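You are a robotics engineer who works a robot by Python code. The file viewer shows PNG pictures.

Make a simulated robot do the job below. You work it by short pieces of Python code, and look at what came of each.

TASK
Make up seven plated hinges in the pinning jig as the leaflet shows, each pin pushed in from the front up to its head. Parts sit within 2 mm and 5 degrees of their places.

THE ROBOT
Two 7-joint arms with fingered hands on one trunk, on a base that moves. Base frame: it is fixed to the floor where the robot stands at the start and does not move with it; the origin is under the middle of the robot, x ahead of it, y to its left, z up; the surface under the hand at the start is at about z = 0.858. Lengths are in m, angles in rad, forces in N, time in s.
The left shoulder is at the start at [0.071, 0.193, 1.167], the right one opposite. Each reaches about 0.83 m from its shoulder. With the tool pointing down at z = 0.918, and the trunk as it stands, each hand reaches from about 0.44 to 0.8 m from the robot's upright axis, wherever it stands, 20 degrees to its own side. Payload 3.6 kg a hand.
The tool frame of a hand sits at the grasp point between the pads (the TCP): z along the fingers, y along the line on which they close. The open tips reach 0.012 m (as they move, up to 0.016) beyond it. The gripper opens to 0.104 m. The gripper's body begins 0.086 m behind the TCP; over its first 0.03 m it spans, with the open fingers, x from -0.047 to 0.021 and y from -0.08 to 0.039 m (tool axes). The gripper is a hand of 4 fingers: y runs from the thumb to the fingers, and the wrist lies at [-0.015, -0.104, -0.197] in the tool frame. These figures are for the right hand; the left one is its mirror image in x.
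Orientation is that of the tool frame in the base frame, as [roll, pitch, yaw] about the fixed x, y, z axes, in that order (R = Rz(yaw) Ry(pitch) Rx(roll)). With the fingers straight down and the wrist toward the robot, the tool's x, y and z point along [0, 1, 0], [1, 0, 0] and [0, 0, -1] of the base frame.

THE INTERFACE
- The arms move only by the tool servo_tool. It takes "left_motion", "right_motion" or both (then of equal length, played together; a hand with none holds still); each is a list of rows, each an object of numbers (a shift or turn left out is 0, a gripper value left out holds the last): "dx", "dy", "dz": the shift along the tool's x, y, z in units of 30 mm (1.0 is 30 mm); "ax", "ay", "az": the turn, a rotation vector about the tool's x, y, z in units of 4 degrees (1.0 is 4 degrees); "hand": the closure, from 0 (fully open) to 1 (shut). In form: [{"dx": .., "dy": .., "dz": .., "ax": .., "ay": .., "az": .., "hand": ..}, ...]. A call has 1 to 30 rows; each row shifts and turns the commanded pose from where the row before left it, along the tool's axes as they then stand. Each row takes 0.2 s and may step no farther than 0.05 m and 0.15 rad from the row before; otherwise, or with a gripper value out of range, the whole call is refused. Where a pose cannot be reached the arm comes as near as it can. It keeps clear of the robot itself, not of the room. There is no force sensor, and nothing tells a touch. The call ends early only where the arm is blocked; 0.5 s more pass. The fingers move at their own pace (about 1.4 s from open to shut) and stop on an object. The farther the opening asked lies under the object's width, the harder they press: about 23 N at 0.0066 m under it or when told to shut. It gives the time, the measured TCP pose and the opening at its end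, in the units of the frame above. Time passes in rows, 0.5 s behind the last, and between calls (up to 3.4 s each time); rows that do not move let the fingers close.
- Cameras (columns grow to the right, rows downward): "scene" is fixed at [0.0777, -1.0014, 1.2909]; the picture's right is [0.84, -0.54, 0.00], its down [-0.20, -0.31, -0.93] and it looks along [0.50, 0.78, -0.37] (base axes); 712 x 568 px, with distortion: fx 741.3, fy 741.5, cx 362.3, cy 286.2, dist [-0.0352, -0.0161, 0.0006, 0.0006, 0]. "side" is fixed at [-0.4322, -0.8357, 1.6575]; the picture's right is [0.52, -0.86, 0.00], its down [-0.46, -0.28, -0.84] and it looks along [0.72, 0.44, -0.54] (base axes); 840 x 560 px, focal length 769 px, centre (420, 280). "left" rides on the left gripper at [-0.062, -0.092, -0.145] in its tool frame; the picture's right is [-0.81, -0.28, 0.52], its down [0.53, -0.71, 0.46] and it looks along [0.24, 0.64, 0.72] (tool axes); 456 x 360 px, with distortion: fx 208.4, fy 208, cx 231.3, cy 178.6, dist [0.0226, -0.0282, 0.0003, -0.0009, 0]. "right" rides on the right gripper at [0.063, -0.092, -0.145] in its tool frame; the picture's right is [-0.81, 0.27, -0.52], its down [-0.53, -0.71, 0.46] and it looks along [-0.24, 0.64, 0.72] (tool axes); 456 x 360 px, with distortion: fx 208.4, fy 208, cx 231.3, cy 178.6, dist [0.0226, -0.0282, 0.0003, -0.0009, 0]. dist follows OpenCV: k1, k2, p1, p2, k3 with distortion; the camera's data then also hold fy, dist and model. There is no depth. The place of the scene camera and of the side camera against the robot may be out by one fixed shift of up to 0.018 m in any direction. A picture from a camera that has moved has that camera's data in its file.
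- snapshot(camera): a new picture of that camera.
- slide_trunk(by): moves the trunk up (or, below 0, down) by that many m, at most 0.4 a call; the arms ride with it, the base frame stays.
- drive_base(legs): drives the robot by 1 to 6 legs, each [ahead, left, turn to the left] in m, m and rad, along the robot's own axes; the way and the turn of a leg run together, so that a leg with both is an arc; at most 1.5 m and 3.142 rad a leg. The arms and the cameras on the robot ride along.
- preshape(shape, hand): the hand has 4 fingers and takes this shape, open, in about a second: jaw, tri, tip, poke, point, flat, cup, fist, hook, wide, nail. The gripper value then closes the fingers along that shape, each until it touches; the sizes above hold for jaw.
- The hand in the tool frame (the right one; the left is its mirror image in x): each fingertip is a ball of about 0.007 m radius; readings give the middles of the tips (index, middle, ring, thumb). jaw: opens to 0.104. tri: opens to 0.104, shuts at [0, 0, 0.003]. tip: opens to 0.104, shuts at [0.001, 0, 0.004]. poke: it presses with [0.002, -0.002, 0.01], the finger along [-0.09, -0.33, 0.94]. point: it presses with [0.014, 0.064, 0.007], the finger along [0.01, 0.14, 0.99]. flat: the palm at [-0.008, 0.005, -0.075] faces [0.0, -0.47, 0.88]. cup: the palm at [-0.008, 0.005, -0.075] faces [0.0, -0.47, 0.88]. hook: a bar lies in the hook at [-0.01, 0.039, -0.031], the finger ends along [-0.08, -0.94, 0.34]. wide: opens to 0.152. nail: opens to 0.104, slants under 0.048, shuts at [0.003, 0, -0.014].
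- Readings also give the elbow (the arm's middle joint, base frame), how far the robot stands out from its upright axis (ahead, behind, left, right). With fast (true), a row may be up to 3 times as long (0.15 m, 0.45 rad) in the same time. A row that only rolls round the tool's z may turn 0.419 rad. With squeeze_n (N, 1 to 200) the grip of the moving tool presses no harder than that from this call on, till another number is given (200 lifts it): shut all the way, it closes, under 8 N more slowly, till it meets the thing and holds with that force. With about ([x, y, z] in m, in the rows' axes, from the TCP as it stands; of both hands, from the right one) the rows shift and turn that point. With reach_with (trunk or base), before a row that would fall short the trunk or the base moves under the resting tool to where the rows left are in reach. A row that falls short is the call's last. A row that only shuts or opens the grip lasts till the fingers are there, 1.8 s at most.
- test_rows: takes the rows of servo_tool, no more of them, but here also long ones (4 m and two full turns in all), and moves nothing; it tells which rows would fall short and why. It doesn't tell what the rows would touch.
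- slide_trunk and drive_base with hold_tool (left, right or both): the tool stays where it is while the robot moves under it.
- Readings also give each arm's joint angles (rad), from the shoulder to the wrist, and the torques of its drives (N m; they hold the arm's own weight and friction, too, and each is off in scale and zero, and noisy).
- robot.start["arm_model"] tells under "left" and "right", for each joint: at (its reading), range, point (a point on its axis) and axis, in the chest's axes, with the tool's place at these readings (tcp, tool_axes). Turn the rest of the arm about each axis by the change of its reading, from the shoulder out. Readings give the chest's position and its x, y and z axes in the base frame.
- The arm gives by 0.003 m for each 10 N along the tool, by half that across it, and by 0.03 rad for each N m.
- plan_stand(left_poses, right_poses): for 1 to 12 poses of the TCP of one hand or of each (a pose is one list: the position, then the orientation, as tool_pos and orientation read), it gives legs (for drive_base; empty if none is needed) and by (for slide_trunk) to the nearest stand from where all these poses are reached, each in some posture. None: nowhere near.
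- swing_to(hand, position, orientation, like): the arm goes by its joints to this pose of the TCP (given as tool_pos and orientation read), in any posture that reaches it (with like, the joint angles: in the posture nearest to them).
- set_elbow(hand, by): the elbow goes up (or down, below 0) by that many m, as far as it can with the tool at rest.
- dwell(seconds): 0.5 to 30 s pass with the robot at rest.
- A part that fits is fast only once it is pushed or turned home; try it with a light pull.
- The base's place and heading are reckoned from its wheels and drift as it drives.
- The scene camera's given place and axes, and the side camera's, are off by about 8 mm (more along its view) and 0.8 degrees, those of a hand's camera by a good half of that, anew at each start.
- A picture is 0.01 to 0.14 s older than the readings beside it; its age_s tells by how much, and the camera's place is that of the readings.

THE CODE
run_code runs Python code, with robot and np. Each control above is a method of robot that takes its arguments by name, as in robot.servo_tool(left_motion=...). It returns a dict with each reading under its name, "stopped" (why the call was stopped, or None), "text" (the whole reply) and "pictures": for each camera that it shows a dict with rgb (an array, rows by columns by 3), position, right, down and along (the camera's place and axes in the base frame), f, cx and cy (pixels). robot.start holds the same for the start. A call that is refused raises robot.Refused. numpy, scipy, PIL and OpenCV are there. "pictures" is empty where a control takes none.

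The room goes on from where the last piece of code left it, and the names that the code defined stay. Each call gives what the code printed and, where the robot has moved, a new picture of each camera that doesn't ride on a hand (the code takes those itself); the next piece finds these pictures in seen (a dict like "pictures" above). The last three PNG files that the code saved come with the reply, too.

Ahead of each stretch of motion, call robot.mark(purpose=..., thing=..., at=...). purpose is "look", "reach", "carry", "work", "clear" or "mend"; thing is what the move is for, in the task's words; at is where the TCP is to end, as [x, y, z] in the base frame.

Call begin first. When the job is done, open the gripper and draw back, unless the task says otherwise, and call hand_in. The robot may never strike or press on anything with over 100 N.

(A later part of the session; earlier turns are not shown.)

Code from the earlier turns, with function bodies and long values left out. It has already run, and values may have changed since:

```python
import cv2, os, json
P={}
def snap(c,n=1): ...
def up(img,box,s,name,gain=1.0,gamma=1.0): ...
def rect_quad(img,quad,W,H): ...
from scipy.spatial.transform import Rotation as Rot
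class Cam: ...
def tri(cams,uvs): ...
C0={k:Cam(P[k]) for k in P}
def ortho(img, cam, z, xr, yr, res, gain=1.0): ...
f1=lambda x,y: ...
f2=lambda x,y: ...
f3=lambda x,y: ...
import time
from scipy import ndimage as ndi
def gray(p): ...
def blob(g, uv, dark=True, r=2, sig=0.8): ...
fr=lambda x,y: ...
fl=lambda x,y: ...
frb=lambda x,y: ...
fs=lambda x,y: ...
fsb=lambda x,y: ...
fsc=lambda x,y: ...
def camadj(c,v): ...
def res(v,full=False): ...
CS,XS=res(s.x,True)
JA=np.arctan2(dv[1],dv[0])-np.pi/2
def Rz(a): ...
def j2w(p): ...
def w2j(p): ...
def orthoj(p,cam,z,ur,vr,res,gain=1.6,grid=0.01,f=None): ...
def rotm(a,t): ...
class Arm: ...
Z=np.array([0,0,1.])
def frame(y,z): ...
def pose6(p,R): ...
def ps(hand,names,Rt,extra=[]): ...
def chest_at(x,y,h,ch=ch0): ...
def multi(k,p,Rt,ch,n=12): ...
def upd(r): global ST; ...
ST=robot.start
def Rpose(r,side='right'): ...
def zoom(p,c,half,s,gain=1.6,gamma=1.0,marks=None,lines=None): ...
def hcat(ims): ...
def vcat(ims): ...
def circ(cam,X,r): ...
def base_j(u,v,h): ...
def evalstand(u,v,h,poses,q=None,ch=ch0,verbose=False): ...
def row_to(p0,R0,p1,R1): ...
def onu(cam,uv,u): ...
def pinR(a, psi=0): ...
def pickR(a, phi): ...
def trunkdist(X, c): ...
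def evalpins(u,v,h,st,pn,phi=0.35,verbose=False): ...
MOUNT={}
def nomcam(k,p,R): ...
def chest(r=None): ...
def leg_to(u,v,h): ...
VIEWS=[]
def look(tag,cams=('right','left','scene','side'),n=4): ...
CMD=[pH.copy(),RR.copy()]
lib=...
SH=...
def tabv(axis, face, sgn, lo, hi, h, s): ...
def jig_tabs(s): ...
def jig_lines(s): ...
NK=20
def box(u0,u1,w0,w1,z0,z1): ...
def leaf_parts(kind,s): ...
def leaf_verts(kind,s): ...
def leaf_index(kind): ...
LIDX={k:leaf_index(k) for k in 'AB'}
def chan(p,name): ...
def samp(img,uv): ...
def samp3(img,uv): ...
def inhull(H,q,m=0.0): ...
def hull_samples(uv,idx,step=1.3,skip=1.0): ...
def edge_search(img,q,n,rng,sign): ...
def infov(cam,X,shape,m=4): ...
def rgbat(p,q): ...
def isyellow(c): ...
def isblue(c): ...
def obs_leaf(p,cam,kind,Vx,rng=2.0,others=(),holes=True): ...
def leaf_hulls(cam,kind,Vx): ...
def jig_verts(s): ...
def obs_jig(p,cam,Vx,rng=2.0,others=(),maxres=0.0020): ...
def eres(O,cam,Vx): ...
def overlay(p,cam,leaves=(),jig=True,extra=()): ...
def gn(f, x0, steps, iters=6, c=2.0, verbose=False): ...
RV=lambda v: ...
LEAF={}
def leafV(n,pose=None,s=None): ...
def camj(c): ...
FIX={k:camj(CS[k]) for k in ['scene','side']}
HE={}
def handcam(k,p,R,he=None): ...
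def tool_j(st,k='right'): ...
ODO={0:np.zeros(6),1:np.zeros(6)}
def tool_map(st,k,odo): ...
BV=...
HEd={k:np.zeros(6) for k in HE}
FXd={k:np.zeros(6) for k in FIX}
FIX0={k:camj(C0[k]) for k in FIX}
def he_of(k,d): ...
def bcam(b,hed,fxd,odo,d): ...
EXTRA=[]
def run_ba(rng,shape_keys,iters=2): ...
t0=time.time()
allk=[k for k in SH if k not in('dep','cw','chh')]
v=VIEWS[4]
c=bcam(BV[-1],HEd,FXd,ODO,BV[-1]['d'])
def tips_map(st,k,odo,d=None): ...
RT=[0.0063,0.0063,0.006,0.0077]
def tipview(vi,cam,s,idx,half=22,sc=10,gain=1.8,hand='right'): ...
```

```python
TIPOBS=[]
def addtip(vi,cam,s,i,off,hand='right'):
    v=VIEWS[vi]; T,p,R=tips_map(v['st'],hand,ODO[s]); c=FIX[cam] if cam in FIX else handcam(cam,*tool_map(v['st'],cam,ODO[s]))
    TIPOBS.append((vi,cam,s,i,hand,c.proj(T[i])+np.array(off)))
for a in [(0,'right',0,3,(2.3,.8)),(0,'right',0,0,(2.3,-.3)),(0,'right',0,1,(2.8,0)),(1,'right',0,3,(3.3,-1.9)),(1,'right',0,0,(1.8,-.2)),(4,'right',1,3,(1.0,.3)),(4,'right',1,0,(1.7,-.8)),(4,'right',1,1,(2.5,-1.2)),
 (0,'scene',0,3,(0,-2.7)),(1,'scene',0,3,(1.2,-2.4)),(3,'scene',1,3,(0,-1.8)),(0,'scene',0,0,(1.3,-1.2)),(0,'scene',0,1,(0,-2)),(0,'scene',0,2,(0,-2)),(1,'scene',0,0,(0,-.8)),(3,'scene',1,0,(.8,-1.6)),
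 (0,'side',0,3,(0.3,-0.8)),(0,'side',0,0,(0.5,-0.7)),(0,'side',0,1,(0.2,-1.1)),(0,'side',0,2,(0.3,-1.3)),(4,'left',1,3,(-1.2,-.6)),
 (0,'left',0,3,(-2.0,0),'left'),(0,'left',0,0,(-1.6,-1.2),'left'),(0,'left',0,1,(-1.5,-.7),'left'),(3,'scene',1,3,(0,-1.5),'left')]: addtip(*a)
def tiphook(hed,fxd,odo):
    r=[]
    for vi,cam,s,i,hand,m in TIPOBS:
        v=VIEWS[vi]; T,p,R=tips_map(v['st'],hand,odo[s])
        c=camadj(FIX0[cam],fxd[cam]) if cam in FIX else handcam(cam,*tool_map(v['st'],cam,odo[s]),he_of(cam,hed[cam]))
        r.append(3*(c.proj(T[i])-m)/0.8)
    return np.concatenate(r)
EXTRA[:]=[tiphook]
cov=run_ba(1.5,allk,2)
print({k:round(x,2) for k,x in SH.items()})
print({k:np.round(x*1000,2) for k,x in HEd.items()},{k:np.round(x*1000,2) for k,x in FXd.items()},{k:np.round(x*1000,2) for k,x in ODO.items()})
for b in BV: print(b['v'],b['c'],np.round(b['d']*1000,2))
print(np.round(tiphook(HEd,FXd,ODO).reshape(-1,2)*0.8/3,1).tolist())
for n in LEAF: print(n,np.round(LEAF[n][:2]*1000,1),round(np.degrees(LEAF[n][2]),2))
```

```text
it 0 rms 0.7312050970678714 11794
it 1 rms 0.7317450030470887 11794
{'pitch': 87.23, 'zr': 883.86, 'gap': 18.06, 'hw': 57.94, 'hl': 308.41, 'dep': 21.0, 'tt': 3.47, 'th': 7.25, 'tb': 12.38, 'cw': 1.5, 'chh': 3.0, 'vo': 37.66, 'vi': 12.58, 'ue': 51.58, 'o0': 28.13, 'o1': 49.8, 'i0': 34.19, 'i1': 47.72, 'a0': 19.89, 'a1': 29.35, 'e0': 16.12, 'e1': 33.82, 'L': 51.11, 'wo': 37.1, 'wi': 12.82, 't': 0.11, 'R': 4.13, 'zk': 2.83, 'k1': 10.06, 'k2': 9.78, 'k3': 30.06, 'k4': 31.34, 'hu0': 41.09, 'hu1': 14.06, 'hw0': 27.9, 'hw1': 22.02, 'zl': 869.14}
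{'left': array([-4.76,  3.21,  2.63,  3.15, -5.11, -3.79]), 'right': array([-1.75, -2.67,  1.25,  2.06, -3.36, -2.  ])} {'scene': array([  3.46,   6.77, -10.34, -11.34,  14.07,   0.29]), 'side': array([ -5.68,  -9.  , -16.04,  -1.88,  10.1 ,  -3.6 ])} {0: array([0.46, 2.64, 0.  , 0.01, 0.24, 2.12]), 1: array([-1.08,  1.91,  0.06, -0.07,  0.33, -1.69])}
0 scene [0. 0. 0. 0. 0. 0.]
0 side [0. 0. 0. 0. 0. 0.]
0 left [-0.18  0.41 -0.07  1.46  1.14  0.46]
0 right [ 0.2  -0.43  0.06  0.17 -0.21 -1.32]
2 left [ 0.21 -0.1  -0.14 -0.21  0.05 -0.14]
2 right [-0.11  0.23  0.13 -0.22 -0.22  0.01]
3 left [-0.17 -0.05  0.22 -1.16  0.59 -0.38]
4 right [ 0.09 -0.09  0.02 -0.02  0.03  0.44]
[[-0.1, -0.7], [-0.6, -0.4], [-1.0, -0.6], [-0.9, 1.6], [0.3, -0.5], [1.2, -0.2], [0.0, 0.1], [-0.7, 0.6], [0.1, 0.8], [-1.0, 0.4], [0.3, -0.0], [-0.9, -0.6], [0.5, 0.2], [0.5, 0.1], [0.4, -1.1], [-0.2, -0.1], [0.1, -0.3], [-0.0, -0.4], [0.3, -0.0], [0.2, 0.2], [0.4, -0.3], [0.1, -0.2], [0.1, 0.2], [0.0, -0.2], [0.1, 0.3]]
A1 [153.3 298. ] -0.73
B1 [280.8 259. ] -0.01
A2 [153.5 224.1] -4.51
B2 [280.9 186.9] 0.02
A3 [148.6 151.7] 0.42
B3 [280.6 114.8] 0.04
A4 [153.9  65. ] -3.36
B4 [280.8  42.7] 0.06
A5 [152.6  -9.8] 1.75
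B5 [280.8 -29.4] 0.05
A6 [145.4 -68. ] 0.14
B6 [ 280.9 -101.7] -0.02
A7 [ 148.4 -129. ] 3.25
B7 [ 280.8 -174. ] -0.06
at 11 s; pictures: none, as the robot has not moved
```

```python
lib2=r'''
STAND=1
def map2odo(p,R,odo=None):
    odo=ODO[STAND] if odo is None else odo
    Ro=RV(odo[3:]); piv=np.array([0,0,0.887])
    return j2w(Ro.T@(p-odo[:3]-piv)+piv),Rz(JA)@Ro.T@R
def odo2map(p,R,odo=None):
    odo=ODO[STAND] if odo is None else odo
    Ro=RV(odo[3:]); piv=np.array([0,0,0.887]); return Ro@(w2j(p)-piv)+piv+odo[:3],Ro@Rz(-JA)@R
eU,eV,eZ=np.eye(3)
R0M=frame(eV,-eZ)
def plan(wps,vmax=0.03,wmax=0.12,acc=0.012,blend=0.015,vend=0.004,vstart=0.006):
    """wps: list of (p,R) in the odometry frame, from CMD. Returns the list of poses per row and the segment of each."""
    W=[(CMD[0],CMD[1])]+list(wps); k=vmax/wmax
    Ps=[W[0][0]]; Rs=[np.zeros(3)]; seg=[0]; Rb=W[0][1]
    for i in range(len(W)-1):
        (p0,R0),(p1,R1)=W[i],W[i+1]; rv=Rot.from_matrix(R0.T@R1).as_rotvec()
        n=max(1,int(np.ceil(max(np.linalg.norm(p1-p0),k*np.linalg.norm(rv))/0.001)))
        t=np.arange(1,n+1)/n
        Ps+=list(p0+(p1-p0)*t[:,None]); Rs+=list((Rot.from_matrix(Rb.T@R0)*Rot.from_rotvec(rv*t[:,None])).as_rotvec()); seg+=list(i+t)
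    Ps=np.array(Ps); Rs=np.array(Rs); seg=np.array(seg); N=len(Ps); X=np.c_[Ps,Rs]; Y=X.copy(); b=int(blend/0.001)
    if len(W)>2 and b>0:
        for i in range(N):
            h=min(b,i//2,(N-1-i)//2)
            if h>0: Y[i]=X[i-h:i+h+1].mean(0)
    Q=Rot.from_rotvec(Y[:,3:]); dang=(Q[:-1].inv()*Q[1:]).magnitude()
    ds=np.maximum(np.linalg.norm(np.diff(Y[:,:3],axis=0),axis=1),k*dang)+1e-9; s=np.r_[0,np.cumsum(ds)]; L=s[-1]
    sp=np.minimum(vmax,np.minimum(np.sqrt(vstart**2+2*acc*s),np.sqrt(vend**2+2*acc*0.6*(L-s))))
    T=np.r_[0,np.cumsum(ds/((sp[1:]+sp[:-1])/2))]; n=max(1,int(np.ceil(T[-1]))); tt=np.arange(1,n+1)/n*T[-1]
    Zs=np.stack([np.interp(tt,T,Y[:,i]) for i in range(6)],1)
    return [(z[:3],Rb@RV(z[3:])) for z in Zs],np.interp(tt,T,seg)
def rows_of(poses,start=None):
    p,R=start or CMD; rows=[]
    for q,Q in poses: rows.append(row_to(p,R,q,Q)); p,R=q,Q
    return rows
def send(poses,hands=None,**kw):
    rows=rows_of(poses)
    for i,h in (hands or {}).items(): rows[i]['hand']=float(h)
    for a in range(0,len(rows),30):
        r=upd(robot.servo_tool(right_motion=rows[a:a+30],**kw)); last=poses[min(a+30,len(rows))-1]
        CMD[0],CMD[1]=last[0].copy(),last[1].copy()
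        if r.get('stopped'):
            print(r['text']); CMD[0],CMD[1]=Rpose(r); return r
    return r
def report():
    p,R=Rpose(ST); e=(p-CMD[0])@Rz(JA); a=Rot.from_matrix(R@CMD[1].T).as_rotvec()@Rz(JA); pm,Rm=odo2map(p,R)
    print('t %.1f tcp(map) %s  meas-cmd mm %s mrad %s  width %.1f elbow %s'%(ST['time_s'],np.round(pm*1000,1),np.round(e*1000,1),np.round(a*1000,1),ST['right_grip_width']*1000,np.round(w2j(ST['right_elbow']),2)))
    print('   q',ST['right_joint angles'],'tips',(np.array(ST['right_fingertips'])[[0,1,3]]*1000).round(1).tolist())
def go(wps,hand=None,hand_at=0.0,test=False,**kw):
    """wps in the map frame"""
    pk={k:kw.pop(k) for k in list(kw) if k in('vmax','wmax','acc','blend','vend','vstart')}
    poses,seg=plan([map2odo(*w) for w in wps],**pk)
    if test:
        r=robot.test_rows(right_motion=rows_of(poses)[:30] if len(poses)<=30 else rows_of(poses[1::2]+poses[-1:])); print(len(poses),'rows:',r['text'].split('\n')[0]); return r
    hands=None
    if hand is not None: hands={min(int(np.searchsorted(seg,hand_at)),len(poses)-1):hand}
    r=send(poses,hands,**kw); report(); return r
def grip(h,**kw):
    r=upd(robot.servo_tool(right_motion=[{'hand':float(h)}],**kw)); report(); return r
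def hv(w): return 1-w/0.104
def mark(purpose,thing,pm): robot.mark(purpose=purpose,thing=thing,at=[float(x) for x in map2odo(np.array(pm,float),np.eye(3))[0]])
def cmd_map(): return odo2map(CMD[0],CMD[1])
# ---- where things are: name -> (origin, rotation) in the map
def poseV(n,pose=None):
    o,R=pose or OBJ[n]; return LV0[n[0]]@R.T+o
def locate(v,cam,names=None,rng=(2.5,1.5),sig=(0.0007,0.003),verbose=True,held=None,d0=None):
    """refine the pose of the tool that carries camera cam from jig and resting leaves"""
    p0,R0=tool_map(v['st'],cam,ODO[v.get('stand',STAND)]); pic=v[cam]; JV=jig_verts(SH); d=np.zeros(6) if d0 is None else d0
    names=[n for n in (names if names is not None else OBJ) if n!=held]
    mk=lambda d:handcam(cam,p0+d[:3],RV(d[3:])@R0)
    for rg in rng:
        c=mk(d); LVs={n:poseV(n) for n in names}; LVs={n:x for n,x in LVs.items() if np.linalg.norm(x.mean(0)-c.C)<0.55}
        H={n:leaf_hulls(c,n[0],x) for n,x in LVs.items()}; hh=[]
        if held: hh=leaf_hulls(c,held[0],poseV(held,held_pose(v)))
        oj=obs_jig(pic,c,JV,rg,others=hh+[h for n in H if abs(OBJ[n][0][0])<0.05 for h in H[n]])
        ol={n:obs_leaf(pic,c,n[0],x,rg,others=hh+tab_hulls(c,OBJ[n][0])+[h for m in H if m!=n and np.linalg.norm(OBJ[m][0]-OBJ[n][0])<0.02 for h in H[m]]) for n,x in LVs.items()}
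        def f(d):
            c=mk(d); return np.concatenate([eres(oj,c,JV)*oj[:,7]]+[eres(o,c,LVs[n])*o[:,7] for n,o in ol.items()]),3*d/np.array([sig[0]]*3+[sig[1]]*3)
        d,cov=gn(f,d,np.array([1e-4]*3+[5e-4]*3))
    v[cam+'_tool']=(p0+d[:3],RV(d[3:])@R0); v[cam+'_cam']=mk(d); v[cam+'_d']=d
    if verbose: print(cam,'seen-read mm',np.round(d[:3]*1000,2),'mrad',np.round(d[3:]*1000,1),'sd',np.round(3*np.sqrt(np.diag(cov))*1000,2),'n',len(oj),sum(len(o) for o in ol.values()),'rms %.2f'%np.sqrt(np.mean(np.minimum(f(d)[0]**2,9))))
    return v[cam+'_tool']
def tab_hulls(c,o,r=0.075):
    if abs(o[0])>0.06: return []
    T=jig_tabs(SH); T=T[np.abs(T.mean(1)[:,1]-o[1])<r]; T=T[infov(c,T.reshape(-1,3),(int(2*c.cy),int(2*c.cx)),-30).reshape(-1,10).all(1)]
    return [cv2.convexHull(c.proj(t).astype(np.float32))[:,0,:].astype(float) for t in T]
def held_pose(v,tool=None):
    p,R=tool or v.get('right_tool') or tool_map(v['st'],'right',ODO[v.get('stand',STAND)])
    return p+R@INH[0],R@INH[1]
def vcam(v,c): 
    if c in FIX: return FIX[c]
    return v.get(c+'_cam') or handcam(c,*tool_map(v['st'],c,ODO[v.get('stand',STAND)]))
def fit_leaf(v,n,pose,cams=('right',),sig=(.002,.002,.001,.02,.02,.03),rng=(3,1.5,1.2),piv=None,verbose=True,occl=True):
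    o0,Rr=pose; piv=o0+Rr@np.array([0,0.02*(1 if n[0]=='B' else -1),0]) if piv is None else piv; d=np.zeros(6)
    mk=lambda d:(RV(d[3:])@(o0-piv)+piv+d[:3],RV(d[3:])@Rr)
    for rg in rng:
        Vx=poseV(n,mk(d)); Ob={}
        for c in cams:
            cc=vcam(v,c); oth=[]
            if occl:
                for m in OBJ:
                    if m!=n and np.linalg.norm(OBJ[m][0]-o0)<0.1: oth+=leaf_hulls(cc,m[0],poseV(m))
                if mk(d)[0][2]<SH['zr']/1000+0.009: oth+=tab_hulls(cc,o0)
            Ob[c]=obs_leaf(v[c],cc,n[0],Vx,rg,others=oth)
        def f(d):
            Vx=poseV(n,mk(d)); return np.concatenate([eres(o,vcam(v,c),Vx)*o[:,7] for c,o in Ob.items()]),2.5*d/np.array(sig)
        d,cov=gn(f,d,np.array([1e-4]*3+[1e-3]*3))
    o,R=mk(d)
    if verbose: print(n,'at',np.round(o*1000,2),'deg',np.round(np.degrees(Rot.from_matrix(R).as_rotvec()),2),'| moved',np.round(d[:3]*1000,2),np.round(np.degrees(d[3:]),2),'sd',np.round(2.5*np.sqrt(np.diag(cov))*np.r_[[1000]*3,[57.3]*3],2),{c:len(x) for c,x in Ob.items()},'rms %.2f'%np.sqrt(np.mean(np.minimum(f(d)[0]**2,9))))
    return o,R
def show(v,c,X,half,s,gain=1.4,poses=None,tips=True,jig=True,ov=True,extra=()):
    cc=vcam(v,c); L=[]
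    if ov:
        ps={n:OBJ[n] for n in OBJ if np.linalg.norm(OBJ[n][0]-X)<0.12}; ps.update(poses or {})
        L=overlay(v[c],cc,[(n[0],poseV(n,q)) for n,q in ps.items()],jig=jig)
        if tips:
            p,R=v.get('right_tool') or tool_map(v['st'],'right',ODO[v.get('stand',STAND)]); T=np.array(v['st']['right_fingertips'])@R.T+p
            L+=[(circ(cc,T[i],RT[i]),(255,0,255)) for i in (0,1,3)]
    return zoom(v[c],cc.proj(np.array(X,float)),half,s,gain,lines=L+list(extra))
def look(tag,cams=('right','left','scene'),n=4):
    v={'tag':tag,'stand':STAND,'st':{k:x for k,x in ST.items() if k not in('pictures','text')}}
    for c in cams: v[c]=snap(c,n)
    VIEWS.append(v); return v
def stv(k): return (4-k)*SH['pitch']/1000
'''
open('lib2.py','w').write(lib2); exec(lib2)
LV0={k:leaf_verts(k,SH) for k in 'AB'}
OBJ={n:(np.array([*LEAF[n][:2],SH['zl']/1000]),Rz(LEAF[n][2])) for n in LEAF}
c=FIX['scene']
for top,bot in [((417,820),(417,848)),((637,777),(637,808)),((492,806),(492,834))]:
    X=c.onz(f1(*top),0.8679); zs=np.linspace(0.85,0.868,181); e=[np.linalg.norm(c.proj(np.r_[X[:2],z])[1]-f1(*bot)[1]) for z in zs]; print(np.round(X,4),zs[np.argmin(e)])
locate(VIEWS[4],'right')
zoom(P['scene'],(440,455),(50,25),12,2.5).save('a.png')
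```

```text
[ 0.1726 -0.2113  0.8679] 0.8598
[ 0.2317 -0.2106  0.8679] 0.8588
[ 0.1924 -0.2113  0.8679] 0.8598
right seen-read mm [ 0.1  -0.11  0.03] mrad [0.2 0.2 0.6] sd [0.14 0.18 0.18 2.31 1.52 0.68] n 154 572 rms 1.00
at 11 s; pictures: a.png
```

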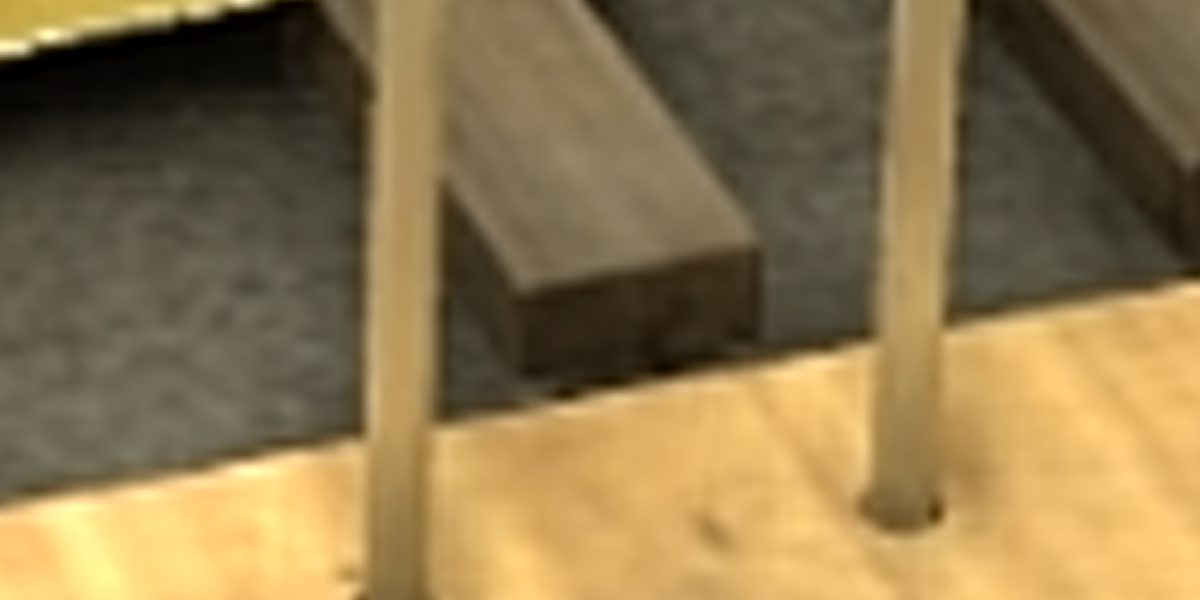

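```python
def Rx(deg): return rotm(eU,np.radians(deg))
def graspA(n,dz=0.0):
    o,R=OBJ[n]; return o+R@np.array([0,-0.0172,0.0047+dz]),R@Rx(6)@R0M
g=graspA('A1',0.014)
go([g],test=True)
mark('reach','three-knuckle hinge leaf',graspA('A1')[0])
go([g],hand=hv(0.052),vmax=0.016)
v=look('preA1'); locate(v,'right'); locate(v,'left')
show(v,'right',g[0],(90,80),7).save('a.png')
show(v,'left',g[0],(60,50),9,1.7).save('b.png')
p,R=v['right_tool']; print('tips map',np.round((np.array(ST['right_fingertips'])@R.T+p)*1000,1))
```

```text
5 rows: every row is in reach
t 12.3 tcp(map) [152.9 279.8 887.8]  meas-cmd mm [-0.1 -1.  -0.1] mrad [ 2.8 -0.7  3.2]  width 47.5 elbow [ 0.05 -0.11  1.06]
   q [1.47, 0.894, -1.047, 1.719, 1.487, -0.948, -0.398] tips [[7.7, 30.4, 3.7], [-8.7, 31.4, 3.6], [0.1, -30.1, 1.8]]
right seen-read mm [-0.19  0.55  0.01] mrad [-1.  -0.8 -2.1] sd [0.06 0.05 0.11 1.9  1.04 0.66] n 195 570 rms 1.14
left seen-read mm [-1.11 -0.65  0.06] mrad [-2.3  2.8 -2. ] sd [0.37 0.37 0.5  1.59 1.77 1.27] n 458 119 rms 0.66
tips map [[145.4 311.  887.3]
 [161.8 311.8 887.6]
 [177.8 266.5 942.4]
 [152.3 250.6 882.8]]
at 12 s; pictures: scene, side, a.png, b.png
```

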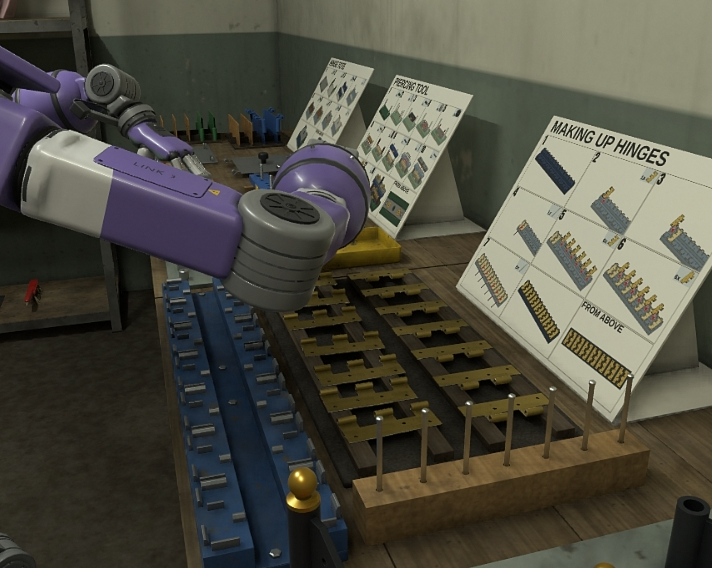

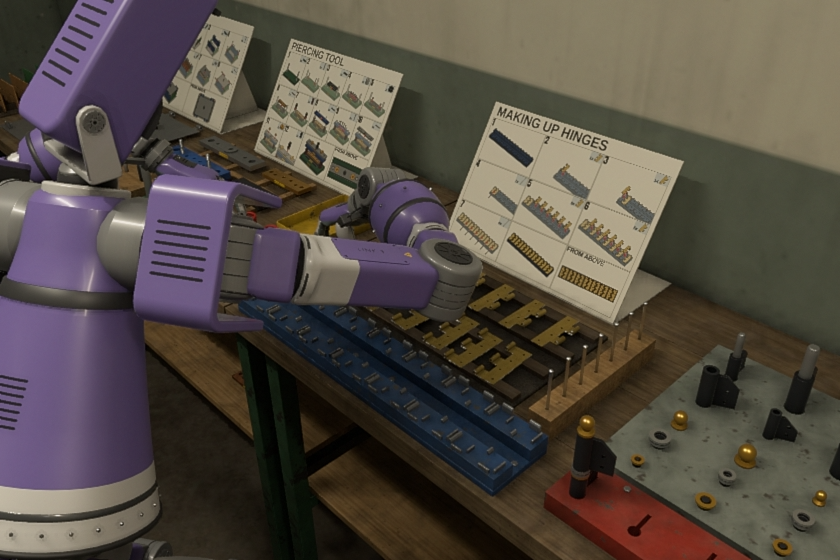

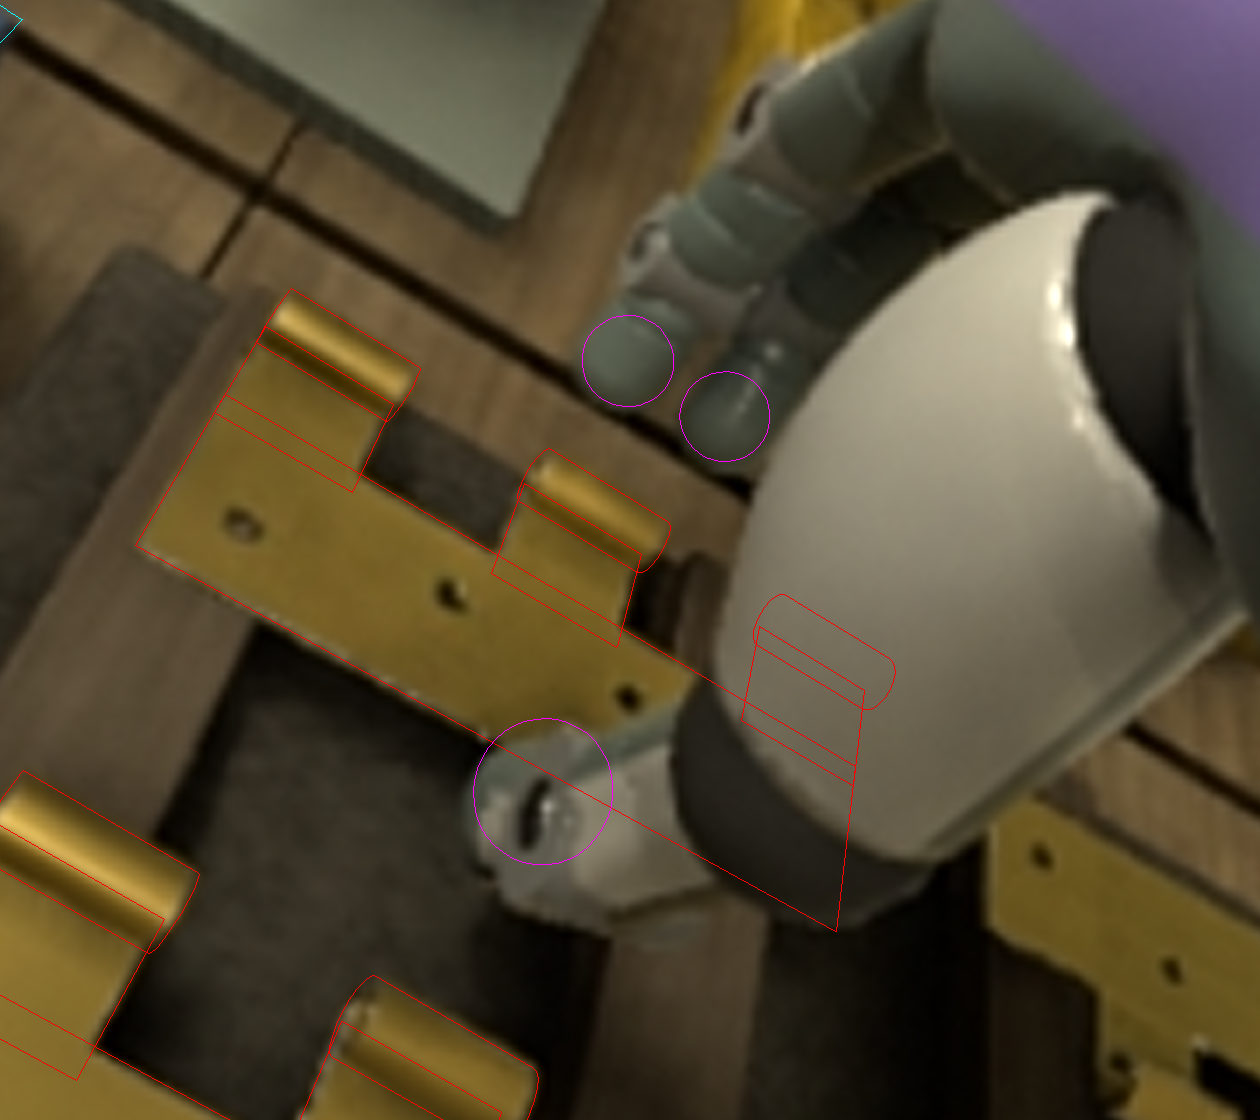

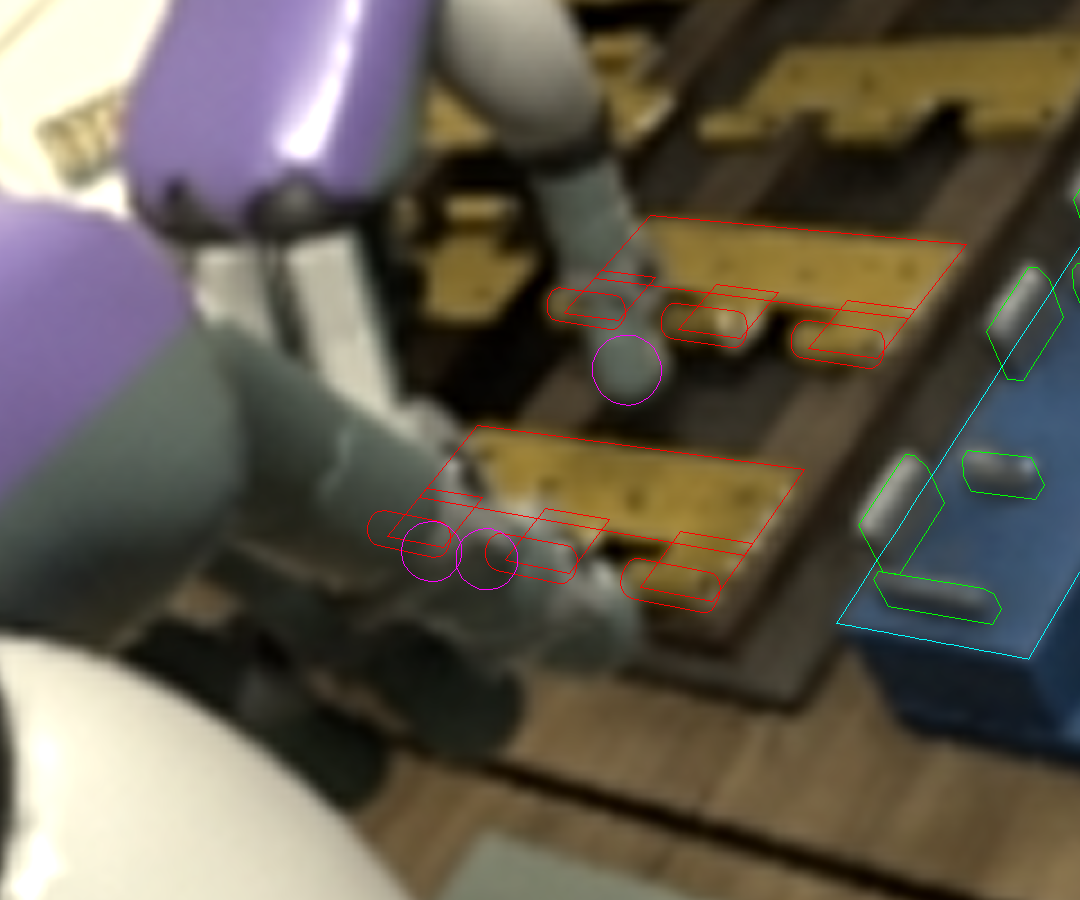

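```python
def graspA(n,dz=0.0):
    o,R=OBJ[n]; return o+R@np.array([-0.0002,-0.0172,0.0046+dz]),R@Rx(4.5)@R0M
g=graspA('A1'); go([g],vmax=0.008)
v=look('atA1',('right',)); locate(v,'right'); p,R=v['right_tool']; print('tips map',np.round((np.array(ST['right_fingertips'])@R.T+p)*1000,1))
grip(1.0,squeeze_n=10)
v=look('gripA1',('right','left')); locate(v,'right',names=[n for n in OBJ if n!='A1']); locate(v,'left')
p,R=v['right_tool']; print('tips map',np.round((np.array(ST['right_fingertips'])@R.T+p)*1000,1))
q=fit_leaf(v,'A1',OBJ['A1'],('right',))
show(v,'right',g[0],(90,80),7,poses={'A1':q}).save('a.png')
show(v,'left',g[0],(60,50),9,1.7,poses={'A1':q}).save('b.png')
```

```text
t 13.1 tcp(map) [152.  279.8 874. ]  meas-cmd mm [-0.9 -0.9  0.2] mrad [-1.  -1.7 -1.8]  width 51.1 elbow [ 0.05 -0.11  1.05]
   q [1.461, 0.876, -1.065, 1.7, 1.461, -0.953, -0.394] tips [[8.3, 33.0, 4.3], [-8.6, 33.2, 3.8], [0.5, -34.2, 2.9]]
right seen-read mm [ 0.37 -0.07 -1.04] mrad [-0.1 -0.3  2.3] sd [0.05 0.05 0.1  1.82 0.94 0.62] n 190 598 rms 1.23
tips map [[144.4 313.1 871.2]
 [161.3 313.1 871.7]
 [176.7 268.2 927.2]
 [151.4 245.9 867.4]]
t 14.2 tcp(map) [151.8 279.9 873.7]  meas-cmd mm [-1.1 -0.9 -0.1] mrad [-1.  -1.7  0.2]  width 37.3 elbow [ 0.05 -0.11  1.05]
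   q [1.461, 0.876, -1.065, 1.702, 1.459, -0.951, -0.394] tips [[8.8, 25.1, 3.8], [-9.3, 26.3, 3.6], [0.9, -26.5, 3.0]]
right seen-read mm [ 0.33  0.07 -1.08] mrad [-0.5  0.2  0.9] sd [0.06 0.05 0.11 1.93 0.92 0.62] n 185 482 rms 1.22
left seen-read mm [-1.17 -0.52  0.21] mrad [-1.9  3.6 -1.5] sd [0.38 0.38 0.51 1.58 1.8  1.27] n 460 131 rms 0.82
tips map [[143.6 305.4 870.7]
 [161.7 306.3 871.1]
 [176.9 267.8 929.3]
 [150.9 253.8 867.6]]
A1 at [153.24 296.13 868.72] deg [-0.68 -0.45 -0.88] | moved [-0.1  -1.83 -0.19] [-0.68 -0.44 -0.16] sd [0.2  0.47 0.63 0.64 0.75 0.49] {'right': 112} rms 0.76
at 14 s; pictures: scene, side, a.png, b.png
```

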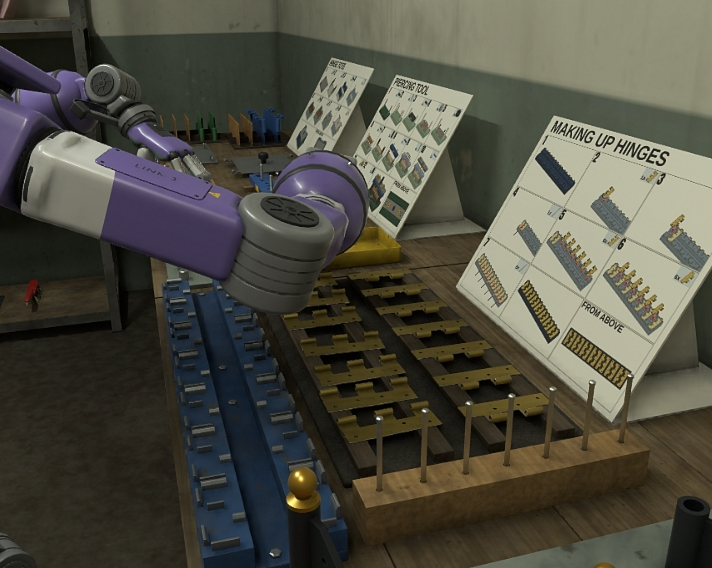

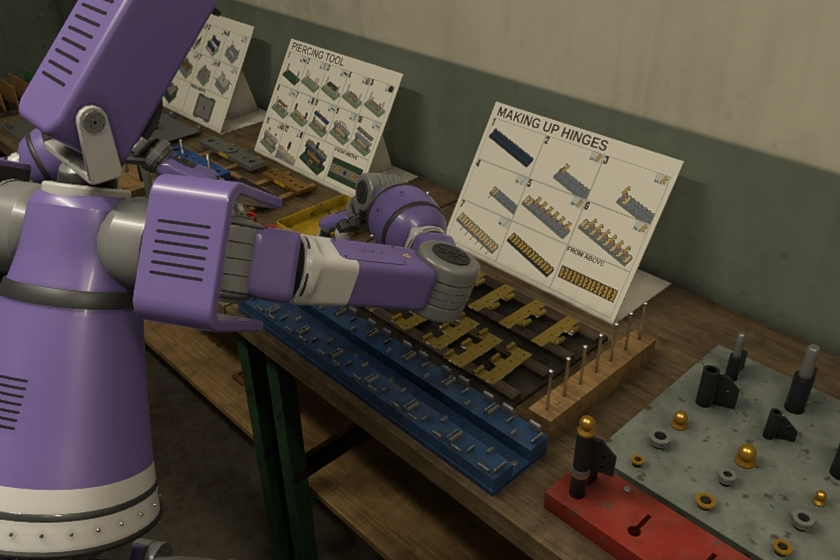

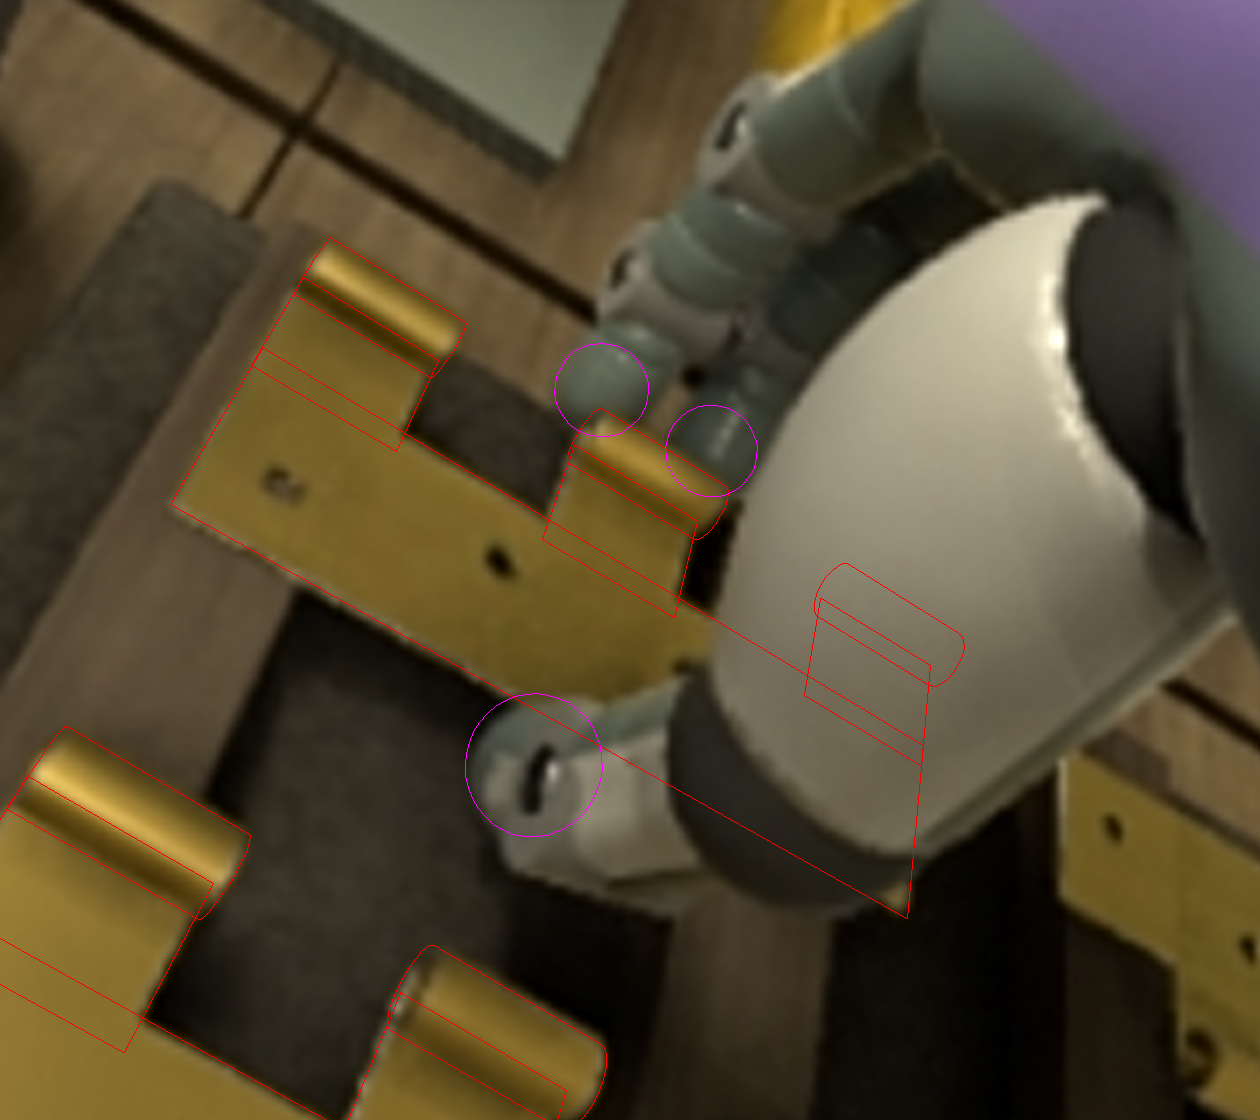

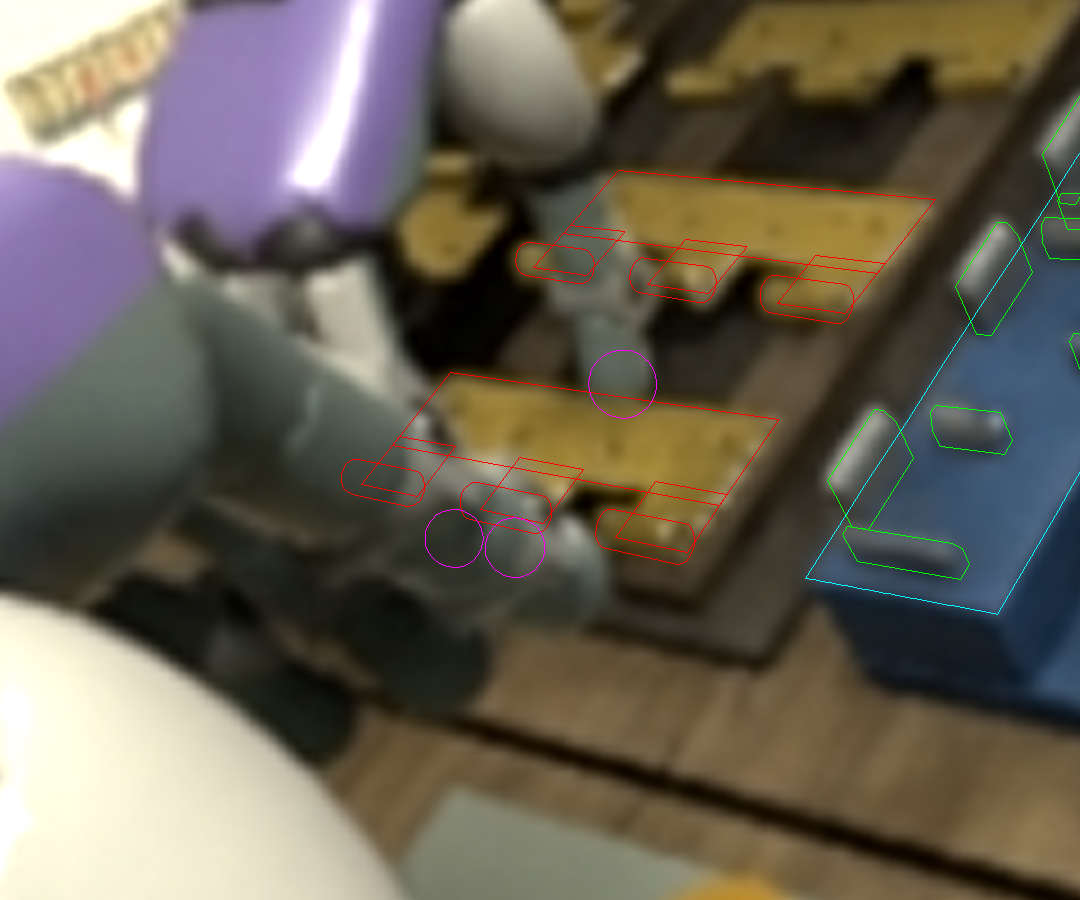

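```python
TP=0.0013   # plate thickness; the model's origin lies in the plate's top face
def set_inh(v,q):
    global INH
    p,R=v['right_tool']; INH=(R.T@(q[0]-p),R.T@q[1])
def tool_for(o,R):
    Rt=R@INH[1].T; return o-Rt@INH[0],Rt
def seat(k,h=0.0,du=0.0,dv=0.0): return np.array([du,stv(k)+dv,SH['zr']/1000+TP+h]),np.eye(3)
q=fit_leaf(v,'A1',OBJ['A1'],('right',),sig=(.002,.002,.0003,.01,.003,.03)); set_inh(v,q)
HOME=dict(OBJ); del OBJ['A1']
p0,R0=cmd_map(); T=tool_for(*seat(1,0.014)); up_=np.array([0,0,1.])
wps=[(p0+up_*0.048,R0),(np.r_[T[0][:2],p0[2]+0.048],T[1]),T]
go(wps,test=True)
mark('carry','three-knuckle hinge leaf',tool_for(*seat(1))[0])
go(wps,vmax=0.025,blend=0.012)
def meas_held(n,tag,cams=('right','left'),sig=(.001,.001,.001,.015,.015,.02),usecams=None):
    v=look(tag,cams)
    for c in cams:
        if c in HE: locate(v,c,held=n)
    q=fit_leaf(v,n,held_pose(v),usecams or cams,sig=sig); return v,q
v,q=meas_held('A1','hovJ1',('right','left','scene'),usecams=('right','left'))
for c in ('right','left'): fit_leaf(v,'A1',held_pose(v),(c,),sig=(.001,.001,.001,.015,.015,.02))
print('station',stv(1))
X=np.array([0,stv(1)-0.015,0.89])
show(v,'right',X,(100,90),6.5,poses={'A1':q}).save('a.png')
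show(v,'left',X,(65,55),10,1.7,poses={'A1':q}).save('b.png')
```

```text
A1 at [153.13 296.02 868.95] deg [-0.41 -0.02 -0.71] | moved [-0.15 -1.94 -0.05] [-0.41 -0.02  0.02] sd [0.15 0.24 0.27 0.43 0.17 0.29] {'right': 111} rms 0.78
10 rows: every row is in reach
t 16.9 tcp(map) [ -2.  245.3 902.6]  meas-cmd mm [-1.1 -0.3 -0.1] mrad [ 0.4 -1.6 -0.3]  width 0.0 elbow [ 0.02 -0.17  1.07]
   q [1.356, 1.08, -1.075, 2.353, 1.143, -0.963, 0.15] tips [[8.4, 3.9, 3.8], [-9.0, 2.8, 3.7], [-0.1, -3.2, 1.7]]
right seen-read mm [0.53 0.43 0.24] mrad [-0.8  0.7 -0.2] sd [0.07 0.09 0.21 2.02 1.01 0.58] n 447 252 rms 0.96
left seen-read mm [-1.18 -0.66 -0.01] mrad [-0.7  3.9 -2.1] sd [0.38 0.4  0.53 1.72 1.86 1.38] n 343 77 rms 0.67
numpy/_core/fromnumeric.py:3860: RuntimeWarning: Mean of empty slice.
  return _methods._mean(a, axis=axis, dtype=dtype,
numpy/_core/_methods.py:144: RuntimeWarning: invalid value encountered in scalar divide
  ret = ret.dtype.type(ret / rcount)
A1 at [ -0.58 261.81 899.32] deg [-0.03 -0.05 -0.03] | moved [0. 0. 0.] [0. 0. 0.] sd [1.   1.   1.   0.86 0.86 1.15] {'right': 0, 'left': 0} rms nan
A1 at [ -0.58 261.81 899.32] deg [-0.03 -0.05 -0.03] | moved [0. 0. 0.] [0. 0. 0.] sd [1.   1.   1.   0.86 0.86 1.15] {'right': 0} rms nan
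A1 at [ -0.58 261.81 899.32] deg [-0.03 -0.05 -0.03] | moved [0. 0. 0.] [0. 0. 0.] sd [1.   1.   1.   0.86 0.86 1.15] {'left': 0} rms nan
station 0.26169990848987823
at 17 s; pictures: scene, side, a.png, b.png
```

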